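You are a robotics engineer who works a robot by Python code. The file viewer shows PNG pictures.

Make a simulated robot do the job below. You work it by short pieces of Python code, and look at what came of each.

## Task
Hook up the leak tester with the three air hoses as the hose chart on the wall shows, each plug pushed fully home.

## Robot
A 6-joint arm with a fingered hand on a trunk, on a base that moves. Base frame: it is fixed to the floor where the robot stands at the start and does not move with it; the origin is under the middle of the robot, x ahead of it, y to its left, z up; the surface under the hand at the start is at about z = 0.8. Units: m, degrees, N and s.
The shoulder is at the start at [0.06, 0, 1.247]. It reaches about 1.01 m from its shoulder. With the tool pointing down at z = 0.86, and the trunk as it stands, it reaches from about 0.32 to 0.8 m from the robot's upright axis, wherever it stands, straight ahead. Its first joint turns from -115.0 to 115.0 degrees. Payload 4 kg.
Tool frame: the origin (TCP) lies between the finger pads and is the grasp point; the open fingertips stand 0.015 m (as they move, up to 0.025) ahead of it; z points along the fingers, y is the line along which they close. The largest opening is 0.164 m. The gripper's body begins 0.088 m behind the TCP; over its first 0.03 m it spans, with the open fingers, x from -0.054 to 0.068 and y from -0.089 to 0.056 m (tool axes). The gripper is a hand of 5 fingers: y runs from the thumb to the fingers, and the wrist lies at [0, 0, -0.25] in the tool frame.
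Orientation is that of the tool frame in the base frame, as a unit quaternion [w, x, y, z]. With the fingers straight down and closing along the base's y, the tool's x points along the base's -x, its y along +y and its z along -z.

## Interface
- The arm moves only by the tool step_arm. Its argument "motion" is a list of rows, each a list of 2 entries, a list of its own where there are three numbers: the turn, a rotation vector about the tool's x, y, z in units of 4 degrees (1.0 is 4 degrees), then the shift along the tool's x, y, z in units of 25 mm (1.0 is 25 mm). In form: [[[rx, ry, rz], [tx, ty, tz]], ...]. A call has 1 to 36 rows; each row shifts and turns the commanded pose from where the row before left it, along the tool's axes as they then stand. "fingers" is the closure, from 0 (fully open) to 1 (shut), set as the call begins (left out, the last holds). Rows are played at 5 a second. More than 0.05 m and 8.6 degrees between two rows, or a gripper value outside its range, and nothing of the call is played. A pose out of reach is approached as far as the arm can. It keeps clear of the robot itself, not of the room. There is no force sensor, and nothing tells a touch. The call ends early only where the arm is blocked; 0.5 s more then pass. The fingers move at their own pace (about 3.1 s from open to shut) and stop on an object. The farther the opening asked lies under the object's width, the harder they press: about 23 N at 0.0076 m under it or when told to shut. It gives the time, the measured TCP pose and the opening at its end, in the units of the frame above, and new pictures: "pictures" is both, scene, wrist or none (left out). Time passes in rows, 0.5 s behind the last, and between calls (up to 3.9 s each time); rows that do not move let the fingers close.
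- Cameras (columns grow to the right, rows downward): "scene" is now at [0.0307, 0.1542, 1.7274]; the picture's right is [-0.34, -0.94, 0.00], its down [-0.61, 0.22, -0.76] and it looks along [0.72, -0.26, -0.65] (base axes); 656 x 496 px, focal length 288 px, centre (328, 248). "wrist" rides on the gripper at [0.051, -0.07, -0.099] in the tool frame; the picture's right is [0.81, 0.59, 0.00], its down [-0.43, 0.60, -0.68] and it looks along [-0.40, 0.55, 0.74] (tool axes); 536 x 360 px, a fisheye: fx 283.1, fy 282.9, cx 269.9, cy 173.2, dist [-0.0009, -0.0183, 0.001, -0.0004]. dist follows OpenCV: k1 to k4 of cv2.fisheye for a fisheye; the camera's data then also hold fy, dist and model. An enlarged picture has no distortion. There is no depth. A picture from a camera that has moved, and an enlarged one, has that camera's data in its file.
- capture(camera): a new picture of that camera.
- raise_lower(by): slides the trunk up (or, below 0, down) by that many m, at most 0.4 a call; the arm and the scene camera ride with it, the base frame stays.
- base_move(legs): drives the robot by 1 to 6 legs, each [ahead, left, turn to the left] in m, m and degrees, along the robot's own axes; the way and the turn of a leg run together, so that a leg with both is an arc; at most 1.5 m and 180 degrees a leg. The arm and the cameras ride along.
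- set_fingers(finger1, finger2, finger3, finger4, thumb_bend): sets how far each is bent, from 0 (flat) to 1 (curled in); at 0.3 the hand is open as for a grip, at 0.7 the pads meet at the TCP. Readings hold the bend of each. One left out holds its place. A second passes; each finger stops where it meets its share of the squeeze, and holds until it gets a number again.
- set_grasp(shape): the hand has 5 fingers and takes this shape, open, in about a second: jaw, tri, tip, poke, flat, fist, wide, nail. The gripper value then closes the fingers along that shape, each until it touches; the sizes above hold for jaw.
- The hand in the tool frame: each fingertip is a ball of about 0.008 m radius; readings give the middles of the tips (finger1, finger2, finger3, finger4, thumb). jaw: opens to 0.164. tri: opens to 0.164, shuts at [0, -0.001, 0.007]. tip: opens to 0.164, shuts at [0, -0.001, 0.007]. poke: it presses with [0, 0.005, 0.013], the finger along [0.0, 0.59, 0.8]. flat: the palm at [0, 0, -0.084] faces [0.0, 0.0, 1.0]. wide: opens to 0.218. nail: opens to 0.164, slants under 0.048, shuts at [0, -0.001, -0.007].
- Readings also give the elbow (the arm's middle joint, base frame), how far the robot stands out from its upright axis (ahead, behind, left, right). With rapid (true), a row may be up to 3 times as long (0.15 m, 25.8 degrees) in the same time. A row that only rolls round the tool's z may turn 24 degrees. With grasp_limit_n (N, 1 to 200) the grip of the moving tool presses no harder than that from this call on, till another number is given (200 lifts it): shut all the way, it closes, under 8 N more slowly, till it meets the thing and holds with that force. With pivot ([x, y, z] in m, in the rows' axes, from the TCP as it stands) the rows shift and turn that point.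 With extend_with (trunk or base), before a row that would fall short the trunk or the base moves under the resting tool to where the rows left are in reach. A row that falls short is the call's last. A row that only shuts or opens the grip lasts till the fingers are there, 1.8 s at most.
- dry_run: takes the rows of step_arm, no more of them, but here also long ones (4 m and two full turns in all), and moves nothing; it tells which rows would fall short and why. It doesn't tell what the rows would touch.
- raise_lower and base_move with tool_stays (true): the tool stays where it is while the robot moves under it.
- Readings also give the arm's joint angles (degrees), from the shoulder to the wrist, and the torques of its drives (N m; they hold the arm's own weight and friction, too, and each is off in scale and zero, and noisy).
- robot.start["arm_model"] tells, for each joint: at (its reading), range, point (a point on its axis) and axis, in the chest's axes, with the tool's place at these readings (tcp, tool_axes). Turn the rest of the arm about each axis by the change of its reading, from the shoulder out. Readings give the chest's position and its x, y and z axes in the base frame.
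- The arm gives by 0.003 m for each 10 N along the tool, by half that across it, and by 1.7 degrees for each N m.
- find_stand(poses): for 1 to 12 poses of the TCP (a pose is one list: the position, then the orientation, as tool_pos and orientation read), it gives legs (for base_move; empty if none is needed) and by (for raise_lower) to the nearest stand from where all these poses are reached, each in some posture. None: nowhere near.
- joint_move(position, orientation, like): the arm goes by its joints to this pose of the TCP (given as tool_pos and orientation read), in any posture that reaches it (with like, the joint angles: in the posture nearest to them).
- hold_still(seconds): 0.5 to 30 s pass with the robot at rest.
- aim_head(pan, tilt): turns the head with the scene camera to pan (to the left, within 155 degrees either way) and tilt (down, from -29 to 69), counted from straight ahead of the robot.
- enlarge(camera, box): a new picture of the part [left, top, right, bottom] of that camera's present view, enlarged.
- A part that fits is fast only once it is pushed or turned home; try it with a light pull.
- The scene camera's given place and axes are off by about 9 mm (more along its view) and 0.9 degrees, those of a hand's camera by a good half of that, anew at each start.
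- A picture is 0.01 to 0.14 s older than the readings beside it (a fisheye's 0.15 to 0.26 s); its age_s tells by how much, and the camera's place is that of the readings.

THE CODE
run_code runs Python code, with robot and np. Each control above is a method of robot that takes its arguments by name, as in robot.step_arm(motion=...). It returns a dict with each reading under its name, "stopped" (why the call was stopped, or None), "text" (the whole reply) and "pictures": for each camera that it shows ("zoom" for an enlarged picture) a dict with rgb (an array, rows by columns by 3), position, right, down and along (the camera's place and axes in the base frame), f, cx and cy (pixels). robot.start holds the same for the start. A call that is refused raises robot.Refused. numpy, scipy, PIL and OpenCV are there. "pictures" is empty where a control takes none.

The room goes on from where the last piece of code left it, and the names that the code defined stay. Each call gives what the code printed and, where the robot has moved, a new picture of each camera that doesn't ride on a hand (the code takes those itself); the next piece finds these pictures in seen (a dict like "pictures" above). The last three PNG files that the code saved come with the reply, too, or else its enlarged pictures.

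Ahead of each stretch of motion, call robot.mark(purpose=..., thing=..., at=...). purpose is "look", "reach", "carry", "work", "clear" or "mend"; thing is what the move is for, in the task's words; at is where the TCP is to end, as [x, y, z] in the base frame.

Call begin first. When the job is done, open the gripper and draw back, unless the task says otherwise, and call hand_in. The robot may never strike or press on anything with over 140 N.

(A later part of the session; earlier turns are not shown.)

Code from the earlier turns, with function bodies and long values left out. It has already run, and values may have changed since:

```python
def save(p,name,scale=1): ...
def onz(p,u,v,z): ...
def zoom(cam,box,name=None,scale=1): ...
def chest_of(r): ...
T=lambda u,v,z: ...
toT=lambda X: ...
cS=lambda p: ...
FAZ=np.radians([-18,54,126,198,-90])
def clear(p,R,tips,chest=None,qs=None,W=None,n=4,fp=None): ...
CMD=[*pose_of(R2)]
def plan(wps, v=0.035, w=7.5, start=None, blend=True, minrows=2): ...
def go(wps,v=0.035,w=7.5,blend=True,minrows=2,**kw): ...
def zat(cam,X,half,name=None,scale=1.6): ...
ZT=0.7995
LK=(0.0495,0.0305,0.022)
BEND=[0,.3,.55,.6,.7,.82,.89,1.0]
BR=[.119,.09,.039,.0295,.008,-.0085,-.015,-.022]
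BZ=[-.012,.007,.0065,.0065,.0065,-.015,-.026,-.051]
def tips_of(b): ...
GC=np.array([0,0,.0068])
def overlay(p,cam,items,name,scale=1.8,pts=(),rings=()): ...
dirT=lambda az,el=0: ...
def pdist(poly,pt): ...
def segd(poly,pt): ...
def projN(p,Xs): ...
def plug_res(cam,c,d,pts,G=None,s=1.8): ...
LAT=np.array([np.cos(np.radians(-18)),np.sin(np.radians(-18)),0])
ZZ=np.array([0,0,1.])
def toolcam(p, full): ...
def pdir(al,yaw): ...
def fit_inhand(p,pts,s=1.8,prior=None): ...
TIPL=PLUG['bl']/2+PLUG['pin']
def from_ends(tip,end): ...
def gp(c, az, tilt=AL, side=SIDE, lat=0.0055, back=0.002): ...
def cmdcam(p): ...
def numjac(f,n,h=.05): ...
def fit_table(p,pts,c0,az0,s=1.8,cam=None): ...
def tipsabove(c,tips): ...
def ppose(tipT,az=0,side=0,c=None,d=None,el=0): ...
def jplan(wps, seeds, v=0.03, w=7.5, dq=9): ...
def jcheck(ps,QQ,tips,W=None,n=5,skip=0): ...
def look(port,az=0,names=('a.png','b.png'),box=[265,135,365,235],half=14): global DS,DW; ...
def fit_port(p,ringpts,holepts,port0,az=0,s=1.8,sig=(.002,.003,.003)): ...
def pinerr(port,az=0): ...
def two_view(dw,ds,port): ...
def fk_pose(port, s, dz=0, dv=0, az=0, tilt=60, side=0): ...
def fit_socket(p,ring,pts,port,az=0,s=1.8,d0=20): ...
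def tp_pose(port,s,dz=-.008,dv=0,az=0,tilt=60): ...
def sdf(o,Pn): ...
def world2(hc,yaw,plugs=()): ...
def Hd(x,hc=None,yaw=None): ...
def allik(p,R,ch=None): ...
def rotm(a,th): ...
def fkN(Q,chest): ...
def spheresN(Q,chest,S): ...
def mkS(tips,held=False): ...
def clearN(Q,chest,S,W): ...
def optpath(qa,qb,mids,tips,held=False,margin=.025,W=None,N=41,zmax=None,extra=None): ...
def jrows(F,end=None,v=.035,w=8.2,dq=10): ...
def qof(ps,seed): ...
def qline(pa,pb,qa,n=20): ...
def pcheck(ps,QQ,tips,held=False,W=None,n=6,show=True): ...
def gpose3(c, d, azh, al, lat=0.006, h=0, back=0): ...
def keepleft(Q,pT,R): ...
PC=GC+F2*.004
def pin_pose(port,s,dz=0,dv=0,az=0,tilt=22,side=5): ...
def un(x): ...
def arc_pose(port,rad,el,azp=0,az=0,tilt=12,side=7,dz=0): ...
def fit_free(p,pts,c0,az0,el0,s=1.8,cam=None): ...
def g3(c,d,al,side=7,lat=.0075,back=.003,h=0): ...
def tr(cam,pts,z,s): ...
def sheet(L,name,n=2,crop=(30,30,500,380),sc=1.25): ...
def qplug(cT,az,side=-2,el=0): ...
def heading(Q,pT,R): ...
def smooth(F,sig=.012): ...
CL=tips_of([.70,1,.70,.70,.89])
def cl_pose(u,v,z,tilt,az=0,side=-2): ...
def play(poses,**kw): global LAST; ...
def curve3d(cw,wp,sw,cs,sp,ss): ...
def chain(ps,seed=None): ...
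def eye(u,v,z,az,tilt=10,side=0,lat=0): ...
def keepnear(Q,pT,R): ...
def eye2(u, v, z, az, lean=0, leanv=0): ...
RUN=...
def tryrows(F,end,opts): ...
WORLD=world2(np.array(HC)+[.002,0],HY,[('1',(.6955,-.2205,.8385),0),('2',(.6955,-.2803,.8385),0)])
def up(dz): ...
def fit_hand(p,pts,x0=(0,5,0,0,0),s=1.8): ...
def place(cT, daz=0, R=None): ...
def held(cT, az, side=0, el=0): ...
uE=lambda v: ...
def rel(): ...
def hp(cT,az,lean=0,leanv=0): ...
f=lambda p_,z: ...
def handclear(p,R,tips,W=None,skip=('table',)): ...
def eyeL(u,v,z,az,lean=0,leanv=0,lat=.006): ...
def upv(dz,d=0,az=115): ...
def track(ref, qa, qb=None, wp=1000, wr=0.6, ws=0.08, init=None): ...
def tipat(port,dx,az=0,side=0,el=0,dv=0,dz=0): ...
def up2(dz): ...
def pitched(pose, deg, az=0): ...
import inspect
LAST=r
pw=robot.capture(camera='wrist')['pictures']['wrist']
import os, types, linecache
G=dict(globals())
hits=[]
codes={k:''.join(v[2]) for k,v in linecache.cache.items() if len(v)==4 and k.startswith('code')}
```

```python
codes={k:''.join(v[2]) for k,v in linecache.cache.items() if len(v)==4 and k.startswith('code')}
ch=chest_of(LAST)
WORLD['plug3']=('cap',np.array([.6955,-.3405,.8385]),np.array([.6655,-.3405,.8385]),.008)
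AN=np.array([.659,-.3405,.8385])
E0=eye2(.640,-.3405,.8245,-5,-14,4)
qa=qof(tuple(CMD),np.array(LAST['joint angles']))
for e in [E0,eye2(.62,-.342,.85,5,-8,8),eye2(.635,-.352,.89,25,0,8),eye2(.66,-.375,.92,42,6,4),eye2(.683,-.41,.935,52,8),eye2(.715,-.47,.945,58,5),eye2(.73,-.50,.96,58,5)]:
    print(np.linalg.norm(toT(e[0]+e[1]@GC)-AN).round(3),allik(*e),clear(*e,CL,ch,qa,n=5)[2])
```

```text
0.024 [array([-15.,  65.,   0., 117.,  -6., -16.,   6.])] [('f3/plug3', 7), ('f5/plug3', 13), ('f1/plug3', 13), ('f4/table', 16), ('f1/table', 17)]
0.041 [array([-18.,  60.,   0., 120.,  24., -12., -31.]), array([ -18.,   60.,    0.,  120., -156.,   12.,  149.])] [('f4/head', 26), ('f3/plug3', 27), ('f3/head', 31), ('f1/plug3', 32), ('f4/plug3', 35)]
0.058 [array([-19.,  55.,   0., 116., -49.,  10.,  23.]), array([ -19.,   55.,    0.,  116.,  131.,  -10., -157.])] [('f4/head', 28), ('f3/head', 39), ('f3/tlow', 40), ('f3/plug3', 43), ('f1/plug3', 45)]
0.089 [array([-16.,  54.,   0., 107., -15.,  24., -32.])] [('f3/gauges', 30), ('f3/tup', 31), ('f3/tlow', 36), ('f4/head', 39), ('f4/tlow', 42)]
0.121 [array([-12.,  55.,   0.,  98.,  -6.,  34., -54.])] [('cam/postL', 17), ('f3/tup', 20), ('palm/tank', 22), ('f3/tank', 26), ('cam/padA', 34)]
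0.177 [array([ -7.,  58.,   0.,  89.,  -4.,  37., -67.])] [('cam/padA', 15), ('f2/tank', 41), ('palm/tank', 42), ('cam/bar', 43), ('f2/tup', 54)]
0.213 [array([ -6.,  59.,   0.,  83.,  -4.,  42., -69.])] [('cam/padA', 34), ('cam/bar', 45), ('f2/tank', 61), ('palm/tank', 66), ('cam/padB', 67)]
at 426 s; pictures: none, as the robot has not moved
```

```python
robot.mark(purpose='reach',thing='yellow hose, just behind its plug in tester port 3',at=E0[0].tolist())
r=go([E0],v=.008)
LAST=robot.set_fingers(finger1=.715,finger3=.71,finger4=.71); print(LAST['bend'],LAST['fingertips']); r0=LAST
D1=zoom('wrist',[185,65,365,245],'a.png',1.8)
qa=qof(E0,np.array(LAST['joint angles']))
K=[eye2(.628,-.345,.858,10,-7,3),eye2(.64,-.358,.895,28,1,0),eye2(.663,-.378,.922,42,6,1),eye2(.683,-.41,.933,48,8,0),eye2(.715,-.47,.94,52,6,0)]
for e in K: print(allik(*e),clear(*e,CL,ch,qa,n=4)[2])
```

```text
t 427.3 stop None T [ 0.6402 -0.3411  0.8308] err(mm,T) [ 1.8 -1.  -0.3] rot [-0.4 -0.3 -0.2] w 0.0305 q [-15.1, 65.3, 0.0, 116.6, -4.9, -16.9, 5.0] tau [1.72, -19.09, 1.96, -0.16, 0.35, 0.65, -0.22]
[0.7, 1.0, 0.69, 0.7, 0.89] [[0.0076, -0.0032, 0.0056], [-0.0139, -0.0176, -0.0514], [-0.0039, 0.0091, 0.0076], [-0.0067, -0.0043, 0.0055], [0.0003, 0.0187, -0.0188]]
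[array([-15.,  59.,   0., 118.,   0.,  -4., -15.])] [('f4/head', 19), ('f3/plug3', 23), ('f1/plug3', 27), ('f4/plug3', 31)]
[array([-14.,  55.,   0., 112.,  -2.,  14., -32.])] [('f4/head', 23), ('f3/head', 36), ('f3/tlow', 36), ('wrist/bar', 37)]
[array([-15.,  54.,   0., 106.,  -7.,  26., -40.])] [('f3/tup', 28), ('f3/gauges', 30), ('f3/tlow', 35), ('cam/postL', 37)]
[array([-12.,  56.,   0.,  98.,  -6.,  34., -50.])] [('cam/postL', 20), ('palm/tank', 21), ('f3/tup', 21), ('f3/tank', 28)]
[array([ -8.,  59.,   0.,  88.,  -5.,  38., -60.])] [('cam/padA', 19), ('palm/tank', 37), ('f2/tank', 37), ('cam/bar', 47)]
at 429 s; pictures: scene, a.png
```

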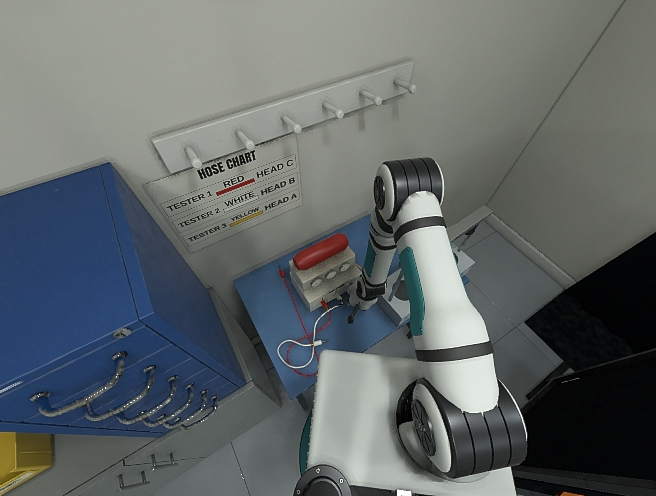

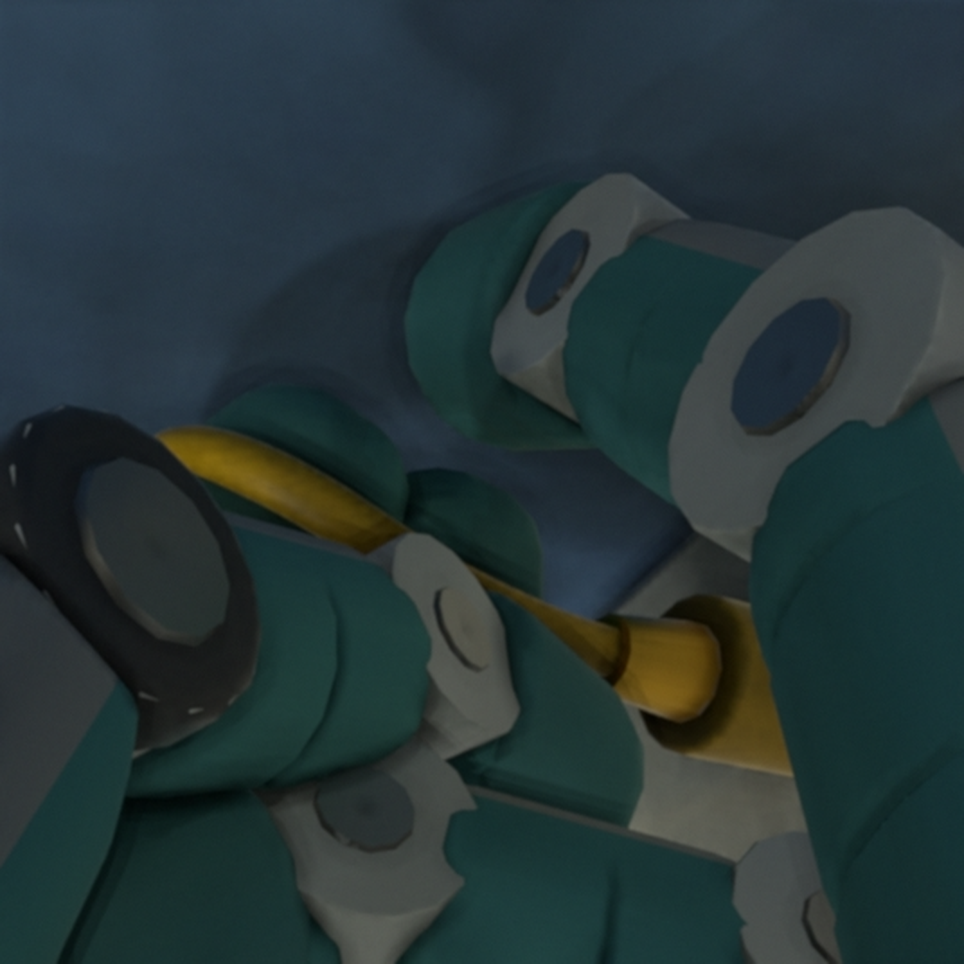

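```python
D1=zoom('wrist',[185,65,365,245],'a.png',1.8)
Qk=[qa]
for e in K: Qk.append(qof(e,Qk[-1]+[0,0,0,0,0,8,-10]))
print(np.array(Qk).round(0))
F=smooth(np.concatenate([np.linspace(a,b,20) for a,b in zip(Qk[:3],Qk[1:4])]),.006)
ps,QQ=jrows(F,K[2],v=.014,w=6,dq=10); ok=pcheck(ps,QQ,CL)
```

```text
[[-15.  65.   0. 117.  -6. -16.   6.]
 [-15.  59.   0. 118.   0.  -4. -15.]
 [-14.  55.   0. 112.  -2.  14. -32.]
 [-15.  54.   0. 106.  -7.  26. -40.]
 [-12.  56.   0.  98.  -6.  34. -50.]
 [ -8.  59.   0.  88.  -5.  38. -60.]]
11 rows [('f3/plug3', (7, 0)), ('f4/head', (18, 4)), ('f4/table', (19, 0)), ('f1/plug2', (28, 0)), ('f3/tup', (28, 10)), ('f3/gauges', (30, 10))]
qmin [-15.  54.   0. 106.  -7. -15. -40.] qmax [-14.  65.   0. 117.  -0.  26.   4.]
[[0.637, -0.341, 0.834], [0.629, -0.346, 0.867], [0.641, -0.358, 0.9], [0.662, -0.376, 0.926]]
every row is in reach
at 429 s; pictures: scene, a.png
```

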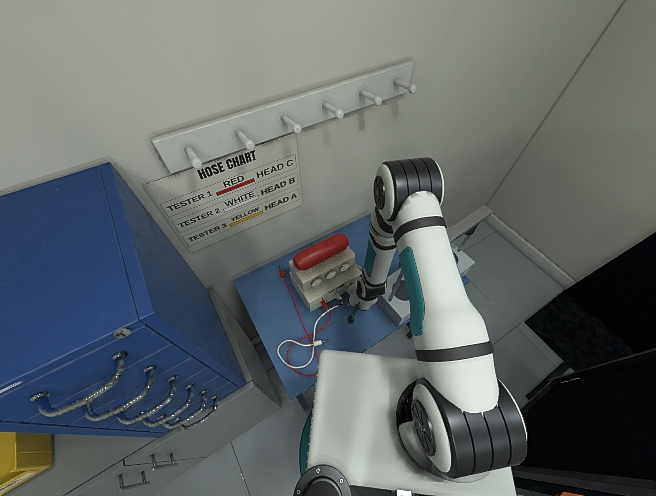

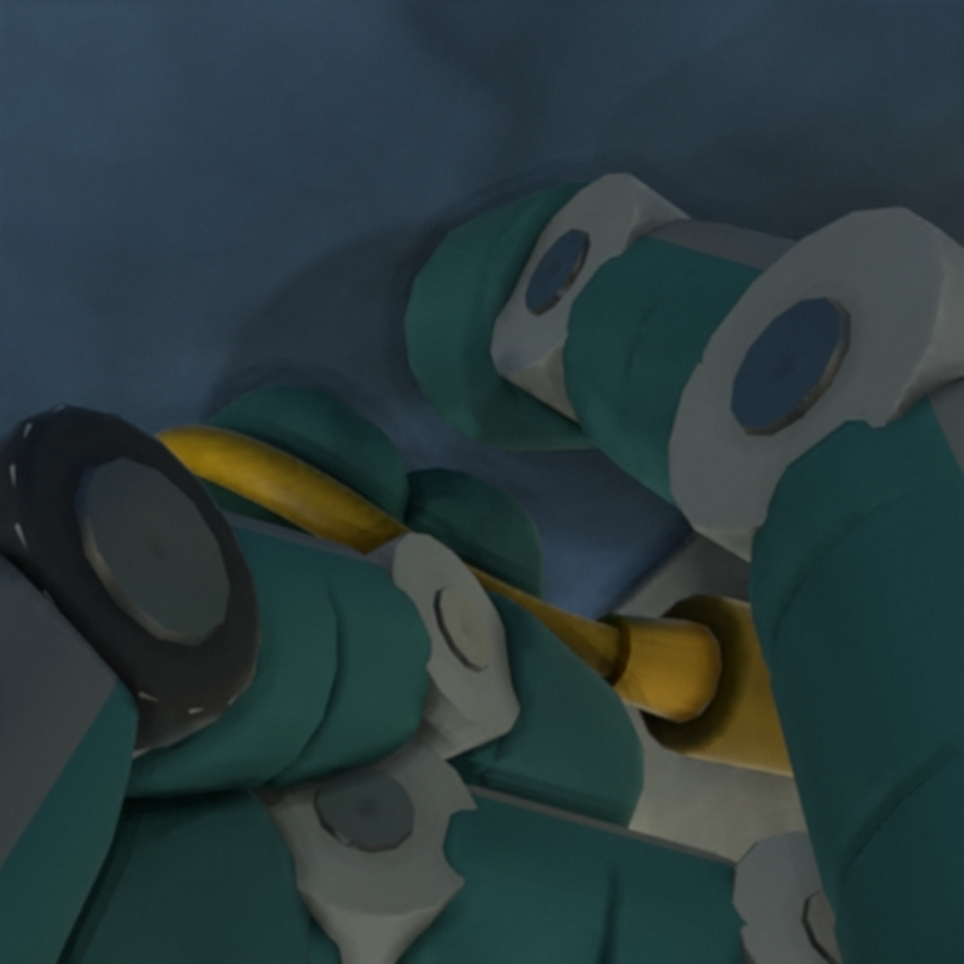

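```python
r=robot.capture(camera='wrist'); print(r.get('time'),r.get('bend'),r.get('fingertips'), r['pictures']['wrist'].get('age_s'))
D1=zoom('wrist',[185,65,365,245]); cam=cmdcam(D1)
tp=[CMD[0]+CMD[1]@np.array(t) for t in LAST['fingertips']]
overlay(D1,cam,[],'a.png',pts=tp,rings=[(t,(t-cam['position'])/np.linalg.norm(t-cam['position']),.008) for t in tp])
```

```text
None None None 0.251
at 429 s; pictures: a.png
```

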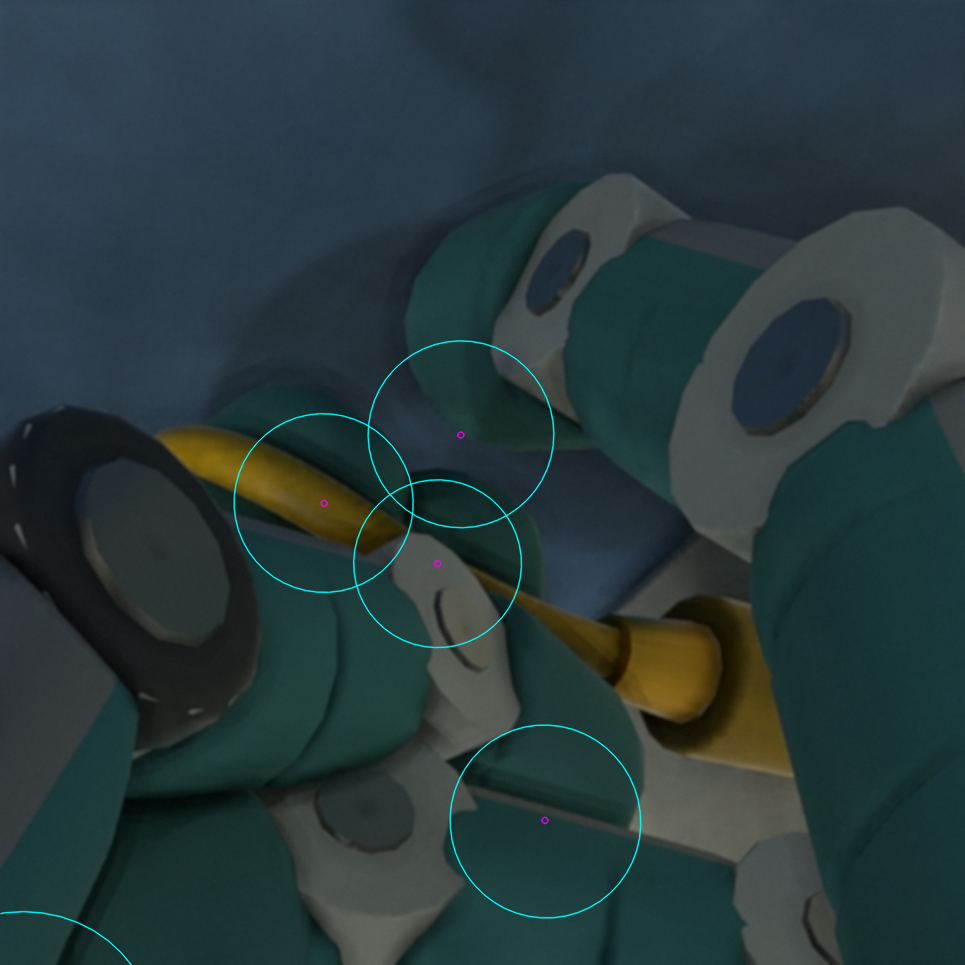

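```python
print(LAST['time'])
LAST=robot.hold_still(seconds=.5); print(LAST['time'],LAST['bend'],LAST['fingertips'])
D1=zoom('wrist',[185,65,365,245]); cam=cmdcam(D1)
tp=[CMD[0]+CMD[1]@np.array(t) for t in LAST['fingertips']]
overlay(D1,cam,[],'a.png',pts=tp,rings=[(t,(t-cam['position'])/np.linalg.norm(t-cam['position']),.008) for t in tp])
```

```text
428.6
429.1 [0.7, 1.0, 0.69, 0.7, 0.89] [[0.0073, -0.0021, 0.006], [-0.0139, -0.0176, -0.0514], [-0.0039, 0.0091, 0.0076], [-0.0084, -0.0042, 0.0059], [-0.0001, 0.0178, -0.0204]]
at 429 s; pictures: scene, a.png
```

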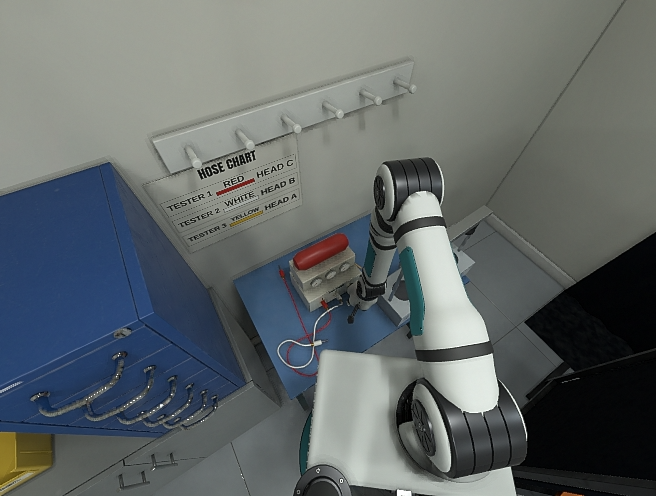

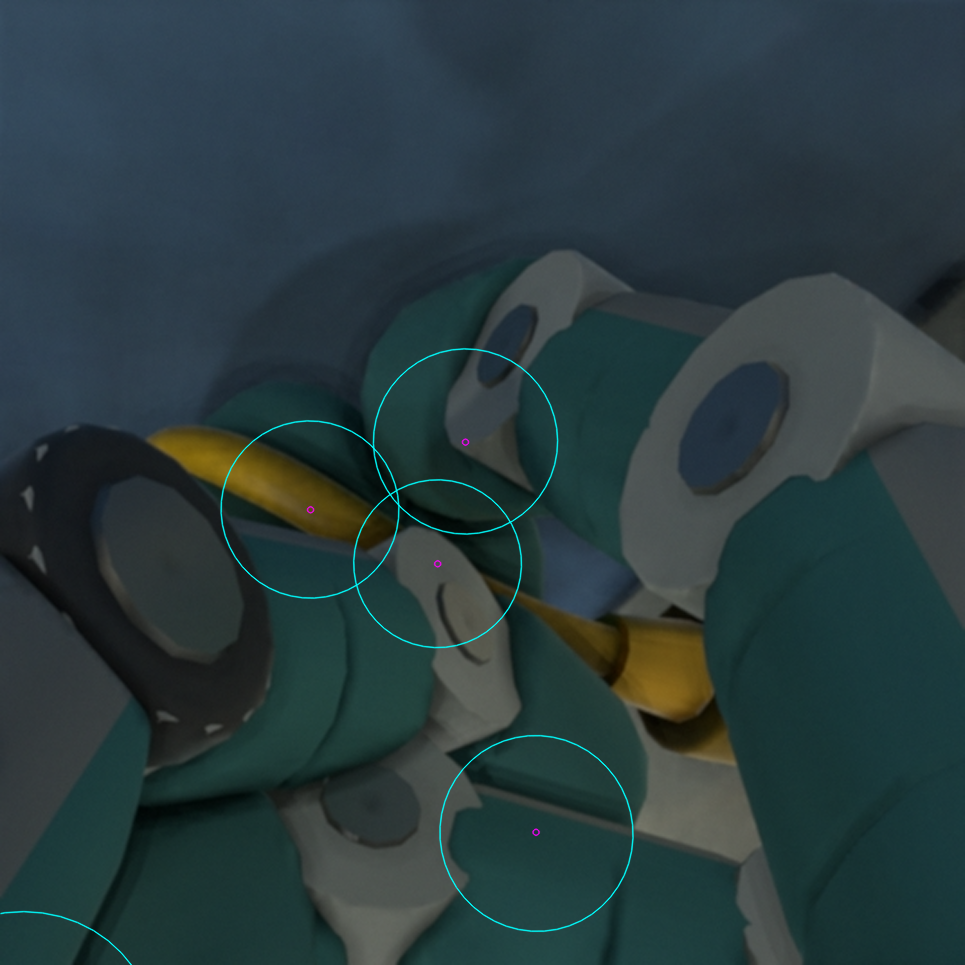

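```python
r0=LAST
robot.mark(purpose='work',thing='yellow hose: run the fingers along it toward its free plug',at=K[4][0].tolist())
r=play(ps,pictures='wrist'); save(r['pictures']['wrist'],'w.png',2); print(r['bend'],r['fingertips'])
DS=zat('scene',T(.68,-.39,.85),45,'s.png',1.6)
```

```text
t 432.1 stop None T [ 0.664  -0.3774  0.9287] err(mm,T) [ 0.3  0.5 -0.1] rot [-0.4 -0.1 -0.5] w 0.018 q [-14.7, 53.8, 0.0, 106.0, -8.4, 25.4, -38.7] tau [1.63, -23.23, 1.97, -5.02, 0.01, 0.21, -0.2]
[0.7, 1.0, 0.69, 0.7, 0.9] [[0.0073, -0.0021, 0.006], [-0.0131, -0.0175, -0.0497], [-0.0033, 0.0084, 0.0067], [-0.0075, -0.0043, 0.0069], [-0.0002, 0.0183, -0.019]]
at 432 s; pictures: scene, w.png, s.png
```

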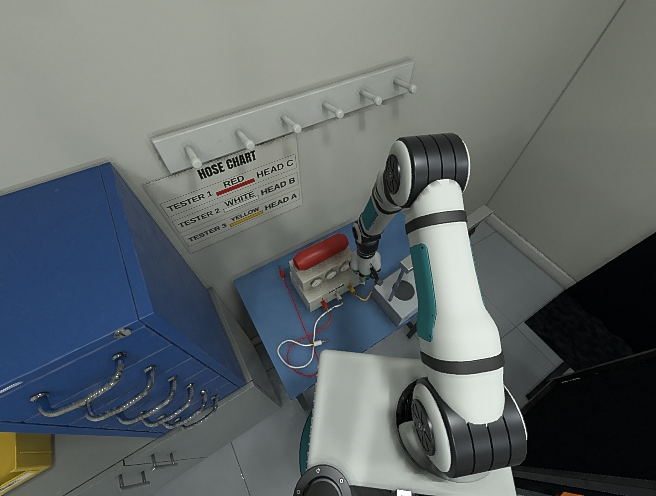

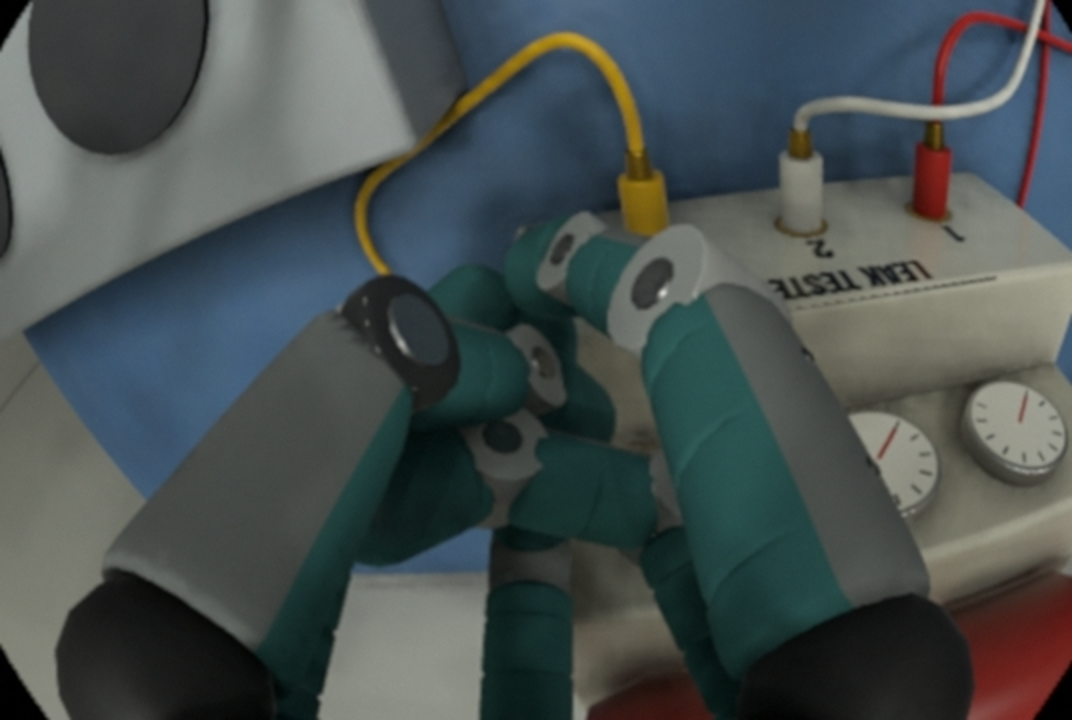

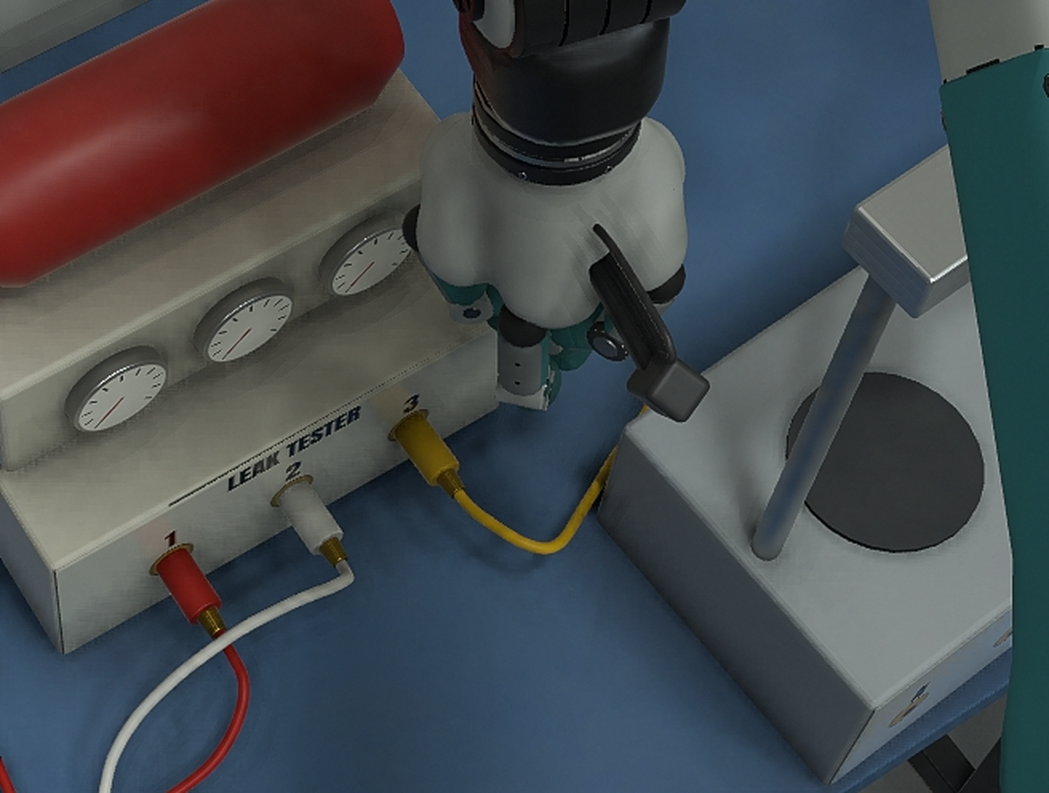

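```python
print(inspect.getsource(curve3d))
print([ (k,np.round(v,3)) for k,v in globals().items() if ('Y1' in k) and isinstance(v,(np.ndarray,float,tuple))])
for k in sorted(codes,key=lambda s:int(s[4:])):
    if 'Y1' in codes[k] and int(k[4:])<275: print(k,[ln[:200] for ln in codes[k].split('\n') if 'Y1' in ln])
PW=robot.capture(camera='wrist')['pictures']['wrist']
DW=zoom('wrist',[160,0,350,150],'a.png',1.6)
```

```text
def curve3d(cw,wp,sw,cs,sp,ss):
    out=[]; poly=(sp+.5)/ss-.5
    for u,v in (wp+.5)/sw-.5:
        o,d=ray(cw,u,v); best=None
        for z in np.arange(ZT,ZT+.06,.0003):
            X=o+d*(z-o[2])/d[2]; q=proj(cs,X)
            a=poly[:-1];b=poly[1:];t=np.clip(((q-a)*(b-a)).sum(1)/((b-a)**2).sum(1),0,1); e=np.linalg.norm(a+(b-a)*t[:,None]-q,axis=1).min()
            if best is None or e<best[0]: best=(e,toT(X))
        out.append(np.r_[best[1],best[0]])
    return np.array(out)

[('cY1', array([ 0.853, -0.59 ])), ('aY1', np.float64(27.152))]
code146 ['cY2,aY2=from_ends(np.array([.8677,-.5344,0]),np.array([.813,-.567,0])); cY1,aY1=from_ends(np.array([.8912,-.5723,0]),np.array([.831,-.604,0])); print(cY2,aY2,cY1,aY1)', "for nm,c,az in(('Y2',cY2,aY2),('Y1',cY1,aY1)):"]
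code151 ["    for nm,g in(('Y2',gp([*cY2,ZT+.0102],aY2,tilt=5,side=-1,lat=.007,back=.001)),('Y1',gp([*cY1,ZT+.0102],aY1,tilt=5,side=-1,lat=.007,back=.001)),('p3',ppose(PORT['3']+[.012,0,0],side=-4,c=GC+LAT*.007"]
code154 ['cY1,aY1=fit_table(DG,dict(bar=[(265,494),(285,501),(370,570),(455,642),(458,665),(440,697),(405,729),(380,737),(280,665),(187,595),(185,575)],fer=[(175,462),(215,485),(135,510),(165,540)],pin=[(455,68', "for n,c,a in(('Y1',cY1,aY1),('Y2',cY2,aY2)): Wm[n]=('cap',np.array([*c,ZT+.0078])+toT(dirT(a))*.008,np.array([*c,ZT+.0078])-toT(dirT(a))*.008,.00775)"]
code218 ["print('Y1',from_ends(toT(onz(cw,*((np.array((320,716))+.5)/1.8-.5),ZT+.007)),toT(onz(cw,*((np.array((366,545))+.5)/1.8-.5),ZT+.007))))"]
at 432 s; pictures: a.png
```

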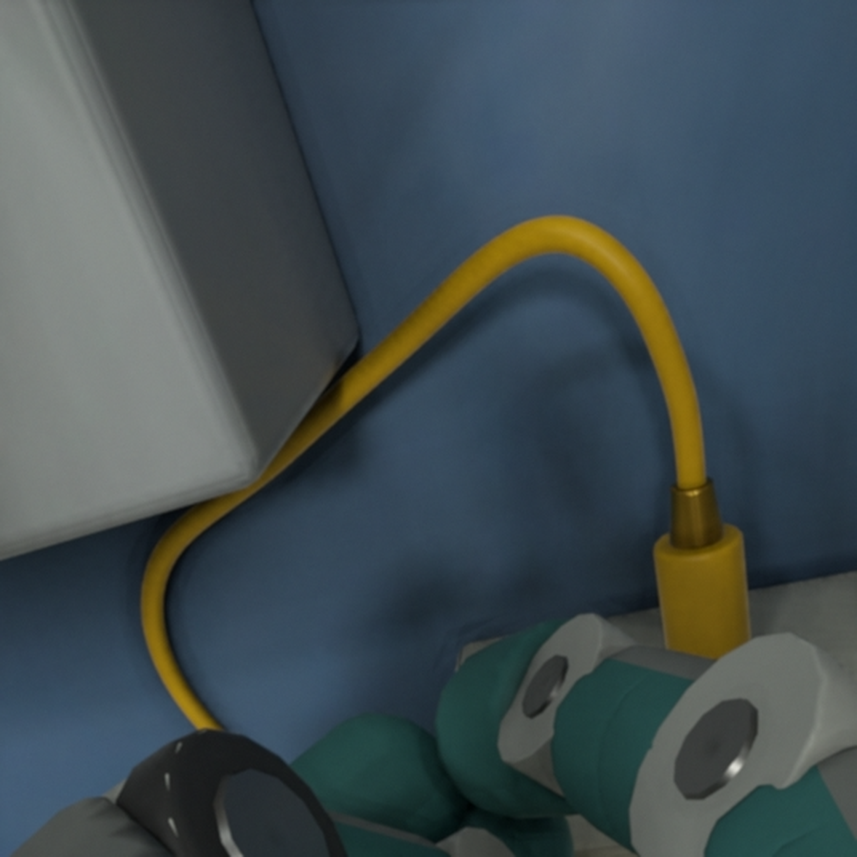

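```python
wp=np.array([(691,480),(686,420),(668,350),(635,280),(595,242),(555,232),(515,245),(470,280),(410,340),(350,390),(300,440)],float)
sp=np.array([(459,493),(478,515),(505,535),(530,547),(550,548),(566,537),(585,505),(603,475),(615,450)],float)
C=curve3d(cmdcam(DW),wp,1.6,cS(DS),sp,1.6); print(C.round(4)); print(np.cumsum(np.linalg.norm(np.diff(C[:,:3],axis=0),axis=1)).round(3))
cw=cmdcam(DW)
print([toT(onz(cw,*((np.array(p_)+.5)/1.6-.5),ZT+.0025)).round(3).tolist() for p_ in [(250,490),(190,525),(155,580),(160,660),(205,722)]])
print('head corner',toT(onz(cw,*((np.array((360,340))+.5)/1.6-.5),ZT)),toT(onz(cw,*((np.array((252,482))+.5)/1.6-.5),.889)))
print(codes['code218'][:1500])
```

```text
[[ 0.6573 -0.3427  0.8421  0.0366]
 [ 0.6467 -0.3427  0.8445  0.0562]
 [ 0.6349 -0.3447  0.8481  0.0553]
 [ 0.624  -0.3486  0.8508  0.0068]
 [ 0.618  -0.3536  0.8514  0.0351]
 [ 0.6157 -0.359   0.8508  0.029 ]
 [ 0.6162 -0.365   0.8505  0.018 ]
 [ 0.6193 -0.3725  0.8502  0.005 ]
 [ 0.6298 -0.3874  0.8223  0.0003]
 [ 0.633  -0.3974  0.8361  0.0039]
 [ 0.6422 -0.4121  0.8223  0.0004]]
[0.011 0.023 0.035 0.043 0.049 0.055 0.063 0.096 0.114 0.136]
[[0.654, -0.431, 0.802], [0.659, -0.447, 0.802], [0.669, -0.459, 0.802], [0.688, -0.466, 0.802], [0.706, -0.462, 0.802]]
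head corner [ 0.6315 -0.4005  0.7995] [ 0.6312 -0.402   0.889 ]
cw=cmdcam(D1); cs=cS(DS)
wp_=np.array([(575,300),(520,342),(460,380),(405,393),(350,382),(305,345),(278,290),(273,235),(290,175),(330,115),(380,58),(410,25)],float)
sp_=np.array([(413,140),(414,95),(428,50),(452,20),(485,12),(525,25),(565,62),(600,112),(632,175),(660,235),(682,305),(692,380)],float)
C=curve3d(cw,wp_,1.8,cs,sp_,1.6); print(C.round(4))
print('yellow',[toT(onz(cw,*((np.array(p_)+.5)/1.8-.5),ZT+.002))[:2].round(4).tolist() for p_ in [(366,535),(386,400),(402,280),(415,150),(426,10)]])
print('Y1',from_ends(toT(onz(cw,*((np.array((320,716))+.5)/1.8-.5),ZT+.007)),toT(onz(cw,*((np.array((366,545))+.5)/1.8-.5),ZT+.007))))
print(toT(cw['position']),toT(cs['position']))
at 432 s; pictures: none, as the robot has not moved
```

```python
OPN=tips_of([.63,1,.655,.655,.89])
G1=eye2(.772,-.44,ZT+.0105,25,0,-17)
Hv=eye2(.765,-.458,.85,28,0,-15)
print(clear(*G1,OPN,ch,np.array(LAST['joint angles']),n=6))
ps=plan([K[3],eye2(.715,-.46,.925,44,6,-3),eye2(.75,-.47,.885,34,2,-11),Hv],v=.02,w=6); QQ=chain(ps); ok=pcheck(ps,QQ,OPN); print(QQ.round(0))
```

```text
(array([ -5.5293,  84.7763,   0.    ,  59.07  ,  19.7939,  47.1033,
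       -54.0975]), np.float64(1.7860710045269578e-06), [('f4/table', -3), ('f3/table', 0), ('f1/tlow', 2), ('f1/table', 9), ('f1/tup', 11), ('palm/tup', 26)])
12 rows [('f3/tup', (12, 1)), ('palm/tank', (16, 3)), ('cam/postL', (20, 2)), ('f1/tlow', (21, 11)), ('f3/gauges', (26, 0)), ('cam/padA', (27, 4))]
qmin [-14.  54.   0.  66.  -7.  27. -58.] qmax [ -4.  78.   0. 105.  18.  46. -42.]
[[0.667, -0.383, 0.93], [0.694, -0.426, 0.937], [0.726, -0.464, 0.92], [0.758, -0.466, 0.874]]
every row is in reach
[[-14.  54.   0. 105.  -7.  27. -42.]
 [-13.  55.   0. 102.  -7.  30. -45.]
 [-12.  56.   0.  98.  -6.  33. -50.]
 [-11.  57.   0.  95.  -4.  35. -52.]
 [ -9.  59.   0.  91.  -3.  37. -54.]
 [ -8.  61.   0.  87.  -1.  39. -56.]
 [ -7.  64.   0.  82.   3.  40. -57.]
 [ -6.  68.   0.  77.   8.  42. -58.]
 [ -5.  71.   0.  73.  12.  44. -58.]
 [ -5.  75.   0.  69.  15.  45. -57.]
 [ -4.  77.   0.  67.  17.  46. -57.]
 [ -4.  78.   0.  66.  18.  46. -57.]]
at 432 s; pictures: scene
```

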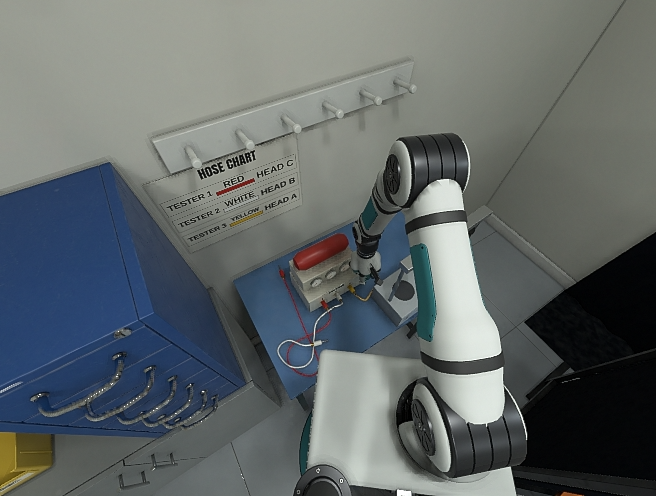

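```python
robot.mark(purpose='mend',thing='yellow hose: take it on the table beside the tester',at=G1[0].tolist())
r=play(ps,pictures='wrist'); save(r['pictures']['wrist'],'w.png',2); PW=r['pictures']['wrist']
DW=zoom('wrist',[150,20,400,230],'a.png',1.8)
DS=zat('scene',T(.74,-.45,.83),40,'s.png',1.6)
```

```text
t 435.8 stop None T [ 0.7655 -0.4613  0.8575] err(mm,T) [ 0.5 -1.6  0.9] rot [-0.4  0.1 -0.3] w 0.0185 q [-4.5, 77.7, 0.0, 66.0, 17.3, 45.6, -56.2] tau [1.21, -28.08, 2.03, -7.31, 0.32, 0.33, -0.26]
at 436 s; pictures: scene, w.png, a.png, s.png
```

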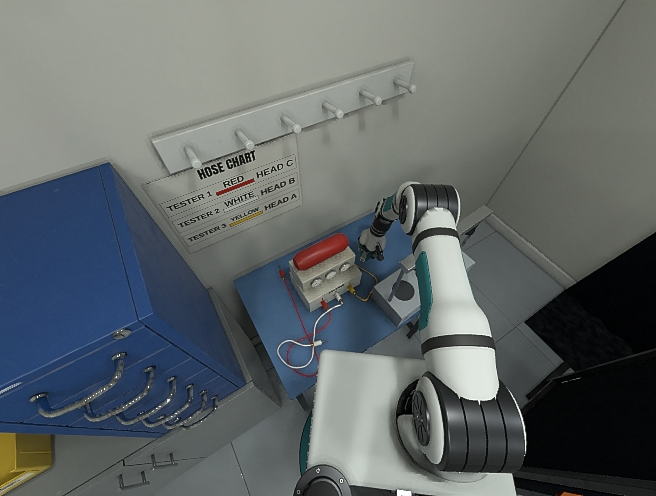

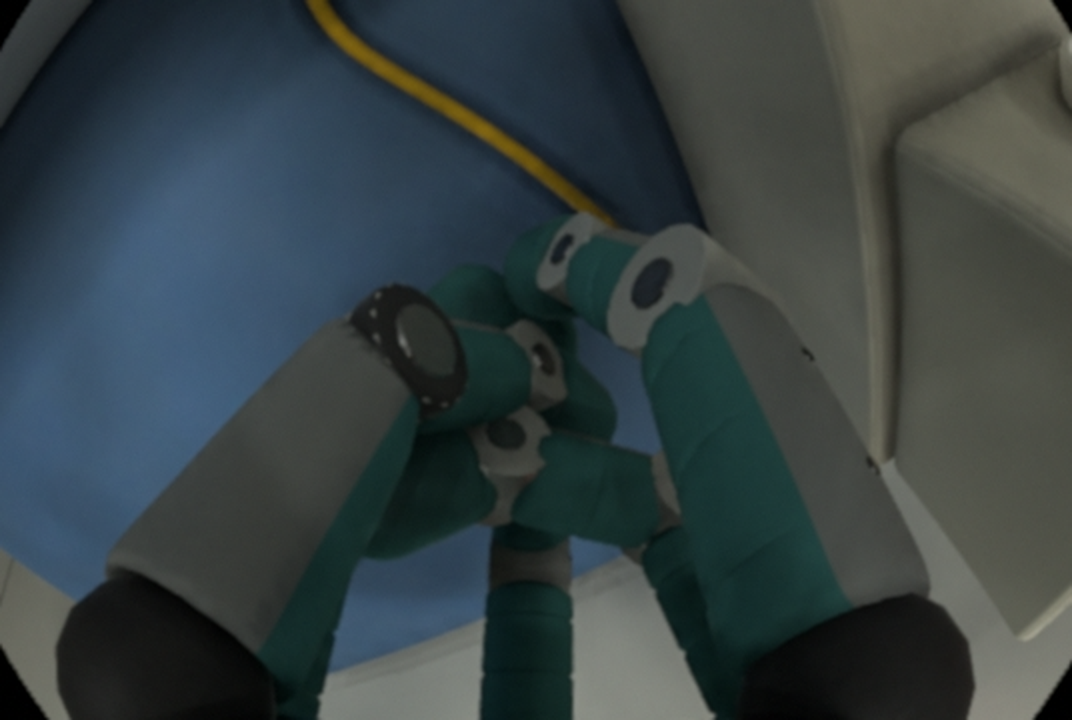

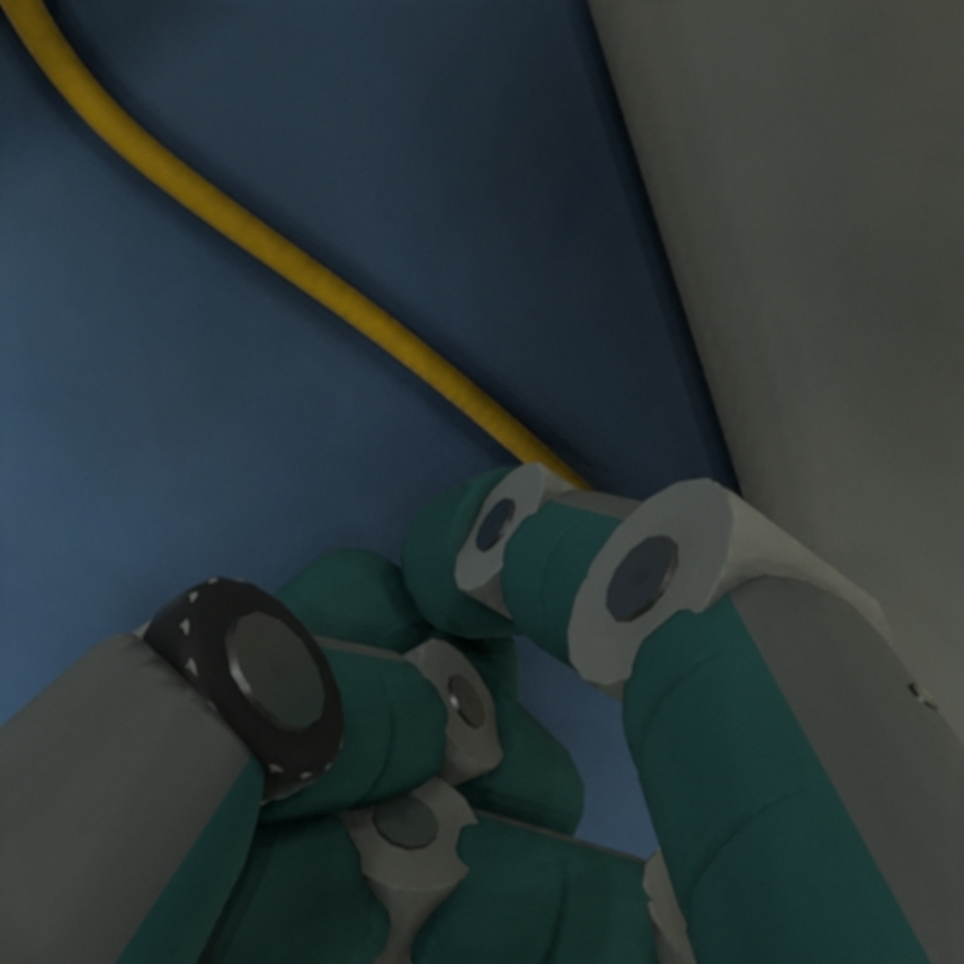

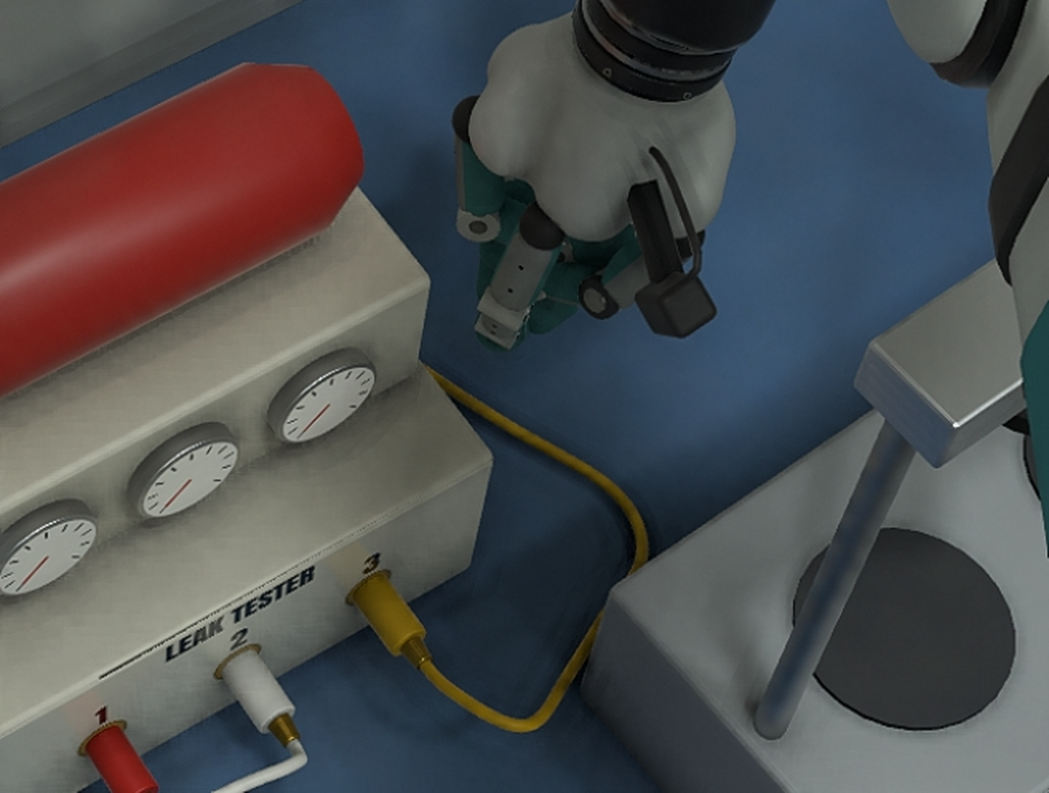

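```python
cw=cmdcam(DW); cs=cS(DS)
wp=np.array([(25,10),(60,65),(110,122),(200,197),(300,270),(400,342),(480,410),(560,472)],float)
sp=np.array([(428,372),(480,408),(540,445),(595,477),(625,505),(641,540),(640,565)],float)
print(curve3d(cw,wp,1.8,cs,sp,1.6).round(4))
print([toT(onz(cw,*((p_+.5)/1.8-.5),ZT+.0025))[:2].round(4).tolist() for p_ in wp])
print([toT(onz(cs,*((p_+.5)/1.6-.5),ZT+.0025))[:2].round(4).tolist() for p_ in sp])
print('wall',[toT(onz(cw,*((np.array(p_)+.5)/1.8-.5),ZT))[:2].round(4).tolist() for p_ in [(588,5),(742,490)]], toT(cw['position']))
```

```text
[[ 0.6862 -0.4637  0.8085  0.0435]
 [ 0.6923 -0.4641  0.8058  0.0502]
 [ 0.7    -0.4626  0.8064  0.0169]
 [ 0.7127 -0.4576  0.807   0.0158]
 [ 0.7273 -0.4506  0.8082  0.0341]
 [ 0.7431 -0.4427  0.8109  0.0494]
 [ 0.7594 -0.4364  0.8115  0.0798]
 [ 0.7751 -0.4291  0.8151  0.0954]]
[[0.6858, -0.4644], [0.6922, -0.4645], [0.7001, -0.463], [0.7133, -0.458], [0.7287, -0.4508], [0.7461, -0.4424], [0.7637, -0.4356], [0.7826, -0.4274]]
[[0.782, -0.4342], [0.7563, -0.4427], [0.7289, -0.4537], [0.7049, -0.4641], [0.688, -0.4667], [0.6718, -0.4625], [0.663, -0.4553]]
wall [[0.7195, -0.3955], [0.8093, -0.3948]] [ 0.6953 -0.4476  0.9539]
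at 436 s; pictures: none, as the robot has not moved
```

```python
qa=np.array(LAST['joint angles'])
for u_,v_ in[(.735,-.4475),(.745,-.443),(.755,-.439)]:
  for az_ in(15,25):
    for lv in(-8,-12):
        g=eye2(u_,v_,ZT+.0095,az_,0,lv); tp=np.array([toT(g[0]+g[1]@np.array(t)) for t in np.array(LAST['fingertips'])[[0,2,3]]])
        print(u_,az_,lv,((tp[:,2]-ZT-.008)*1000).round(1),[c for c in clear(*g,CL,ch,qa,n=7)[2] if 'table' not in c[0]][:4])
print(np.round(CL,4))
```

```text
0.735 15 -8 [3.3 1.1 0.4] [('f1/tlow', 11), ('palm/tup', 18), ('f1/tup', 23), ('palm/tank', 27)]
0.735 15 -12 [ 3.8  0.8 -0.1] [('f1/tlow', 15), ('palm/tup', 26), ('f1/tup', 27), ('cam/head', 31)]
0.735 25 -8 [3.3 1.3 0.3] [('f1/tlow', 14), ('palm/tup', 16), ('cam/head', 23), ('f2/tlow', 26)]
0.735 25 -12 [ 3.7  1.1 -0.3] [('f1/tlow', 17), ('palm/tup', 24), ('cam/head', 24)]
0.745 15 -8 [3.3 1.1 0.4] [('f1/tlow', 7), ('palm/tup', 13), ('f1/tup', 14), ('palm/tank', 19)]
0.745 15 -12 [ 3.8  0.8 -0.1] [('f1/tlow', 11), ('f1/tup', 18), ('palm/tup', 21), ('palm/tank', 27)]
0.745 25 -8 [3.3 1.3 0.3] [('f1/tlow', 9), ('palm/tup', 11), ('f1/tup', 20), ('palm/tank', 20)]
0.745 25 -12 [ 3.7  1.1 -0.3] [('f1/tlow', 13), ('palm/tup', 19), ('f1/tup', 23), ('f2/tlow', 27)]
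0.755 15 -8 [3.3 1.1 0.4] [('f1/tlow', 3), ('f1/tup', 7), ('palm/tup', 8), ('palm/tank', 13)]
0.755 15 -12 [ 3.8  0.8 -0.1] [('f1/tlow', 7), ('f1/tup', 12), ('palm/tup', 16), ('palm/tank', 22)]
0.755 25 -8 [3.3 1.3 0.3] [('f1/tlow', 5), ('palm/tup', 7), ('f1/tup', 11), ('palm/tank', 12)]
0.755 25 -12 [ 3.7  1.1 -0.3] [('f1/tlow', 9), ('palm/tup', 15), ('f1/tup', 16), ('palm/tank', 21)]
[[ 0.0076 -0.0025  0.0065]
 [-0.0129 -0.0178 -0.051 ]
 [-0.0047  0.0065  0.0065]
 [-0.0076 -0.0025  0.0065]
 [-0.      0.015  -0.026 ]]
at 436 s; pictures: none, as the robot has not moved
```

```python
G1=eye2(.752,-.4405,ZT+.0085,20,0,-9)
ps=plan([eye2(.754,-.444,.825,22,0,-10),G1],v=.01,w=4); QQ=chain(ps); ok=pcheck(ps,QQ,CL,show=False)
r0=play(ps); print(r0['fingertips'])
D1=zoom('wrist',[185,65,365,245],'a.png',1.8)
```

```text
7 rows [('f4/table', (-1, 6)), ('f1/tlow', (6, 6)), ('palm/tup', (12, 6)), ('palm/tank', (17, 5)), ('cam/head', (36, 6)), ('f1/gauges', (39, 6))]
qmin [ -7.  78.   0.  66.  14.  35. -56.] qmax [ -5.  79.   0.  71.  17.  45. -44.]
every row is in reach
t 437.7 stop None T [ 0.7527 -0.4442  0.8168] err(mm,T) [ 0.7 -2.6  2.1] rot [-0.2  0.1 -0.2] w 0.018 q [-7.3, 79.1, 0.0, 70.9, 13.4, 35.1, -43.6] tau [1.35, -25.11, 2.07, -6.27, 0.22, 0.33, -0.2]
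[[0.0073, -0.0021, 0.006], [-0.0141, -0.0166, -0.0502], [-0.0033, 0.0084, 0.0067], [-0.0072, -0.0042, 0.0064], [-0.0002, 0.0177, -0.0192]]
at 438 s; pictures: scene, a.png
```

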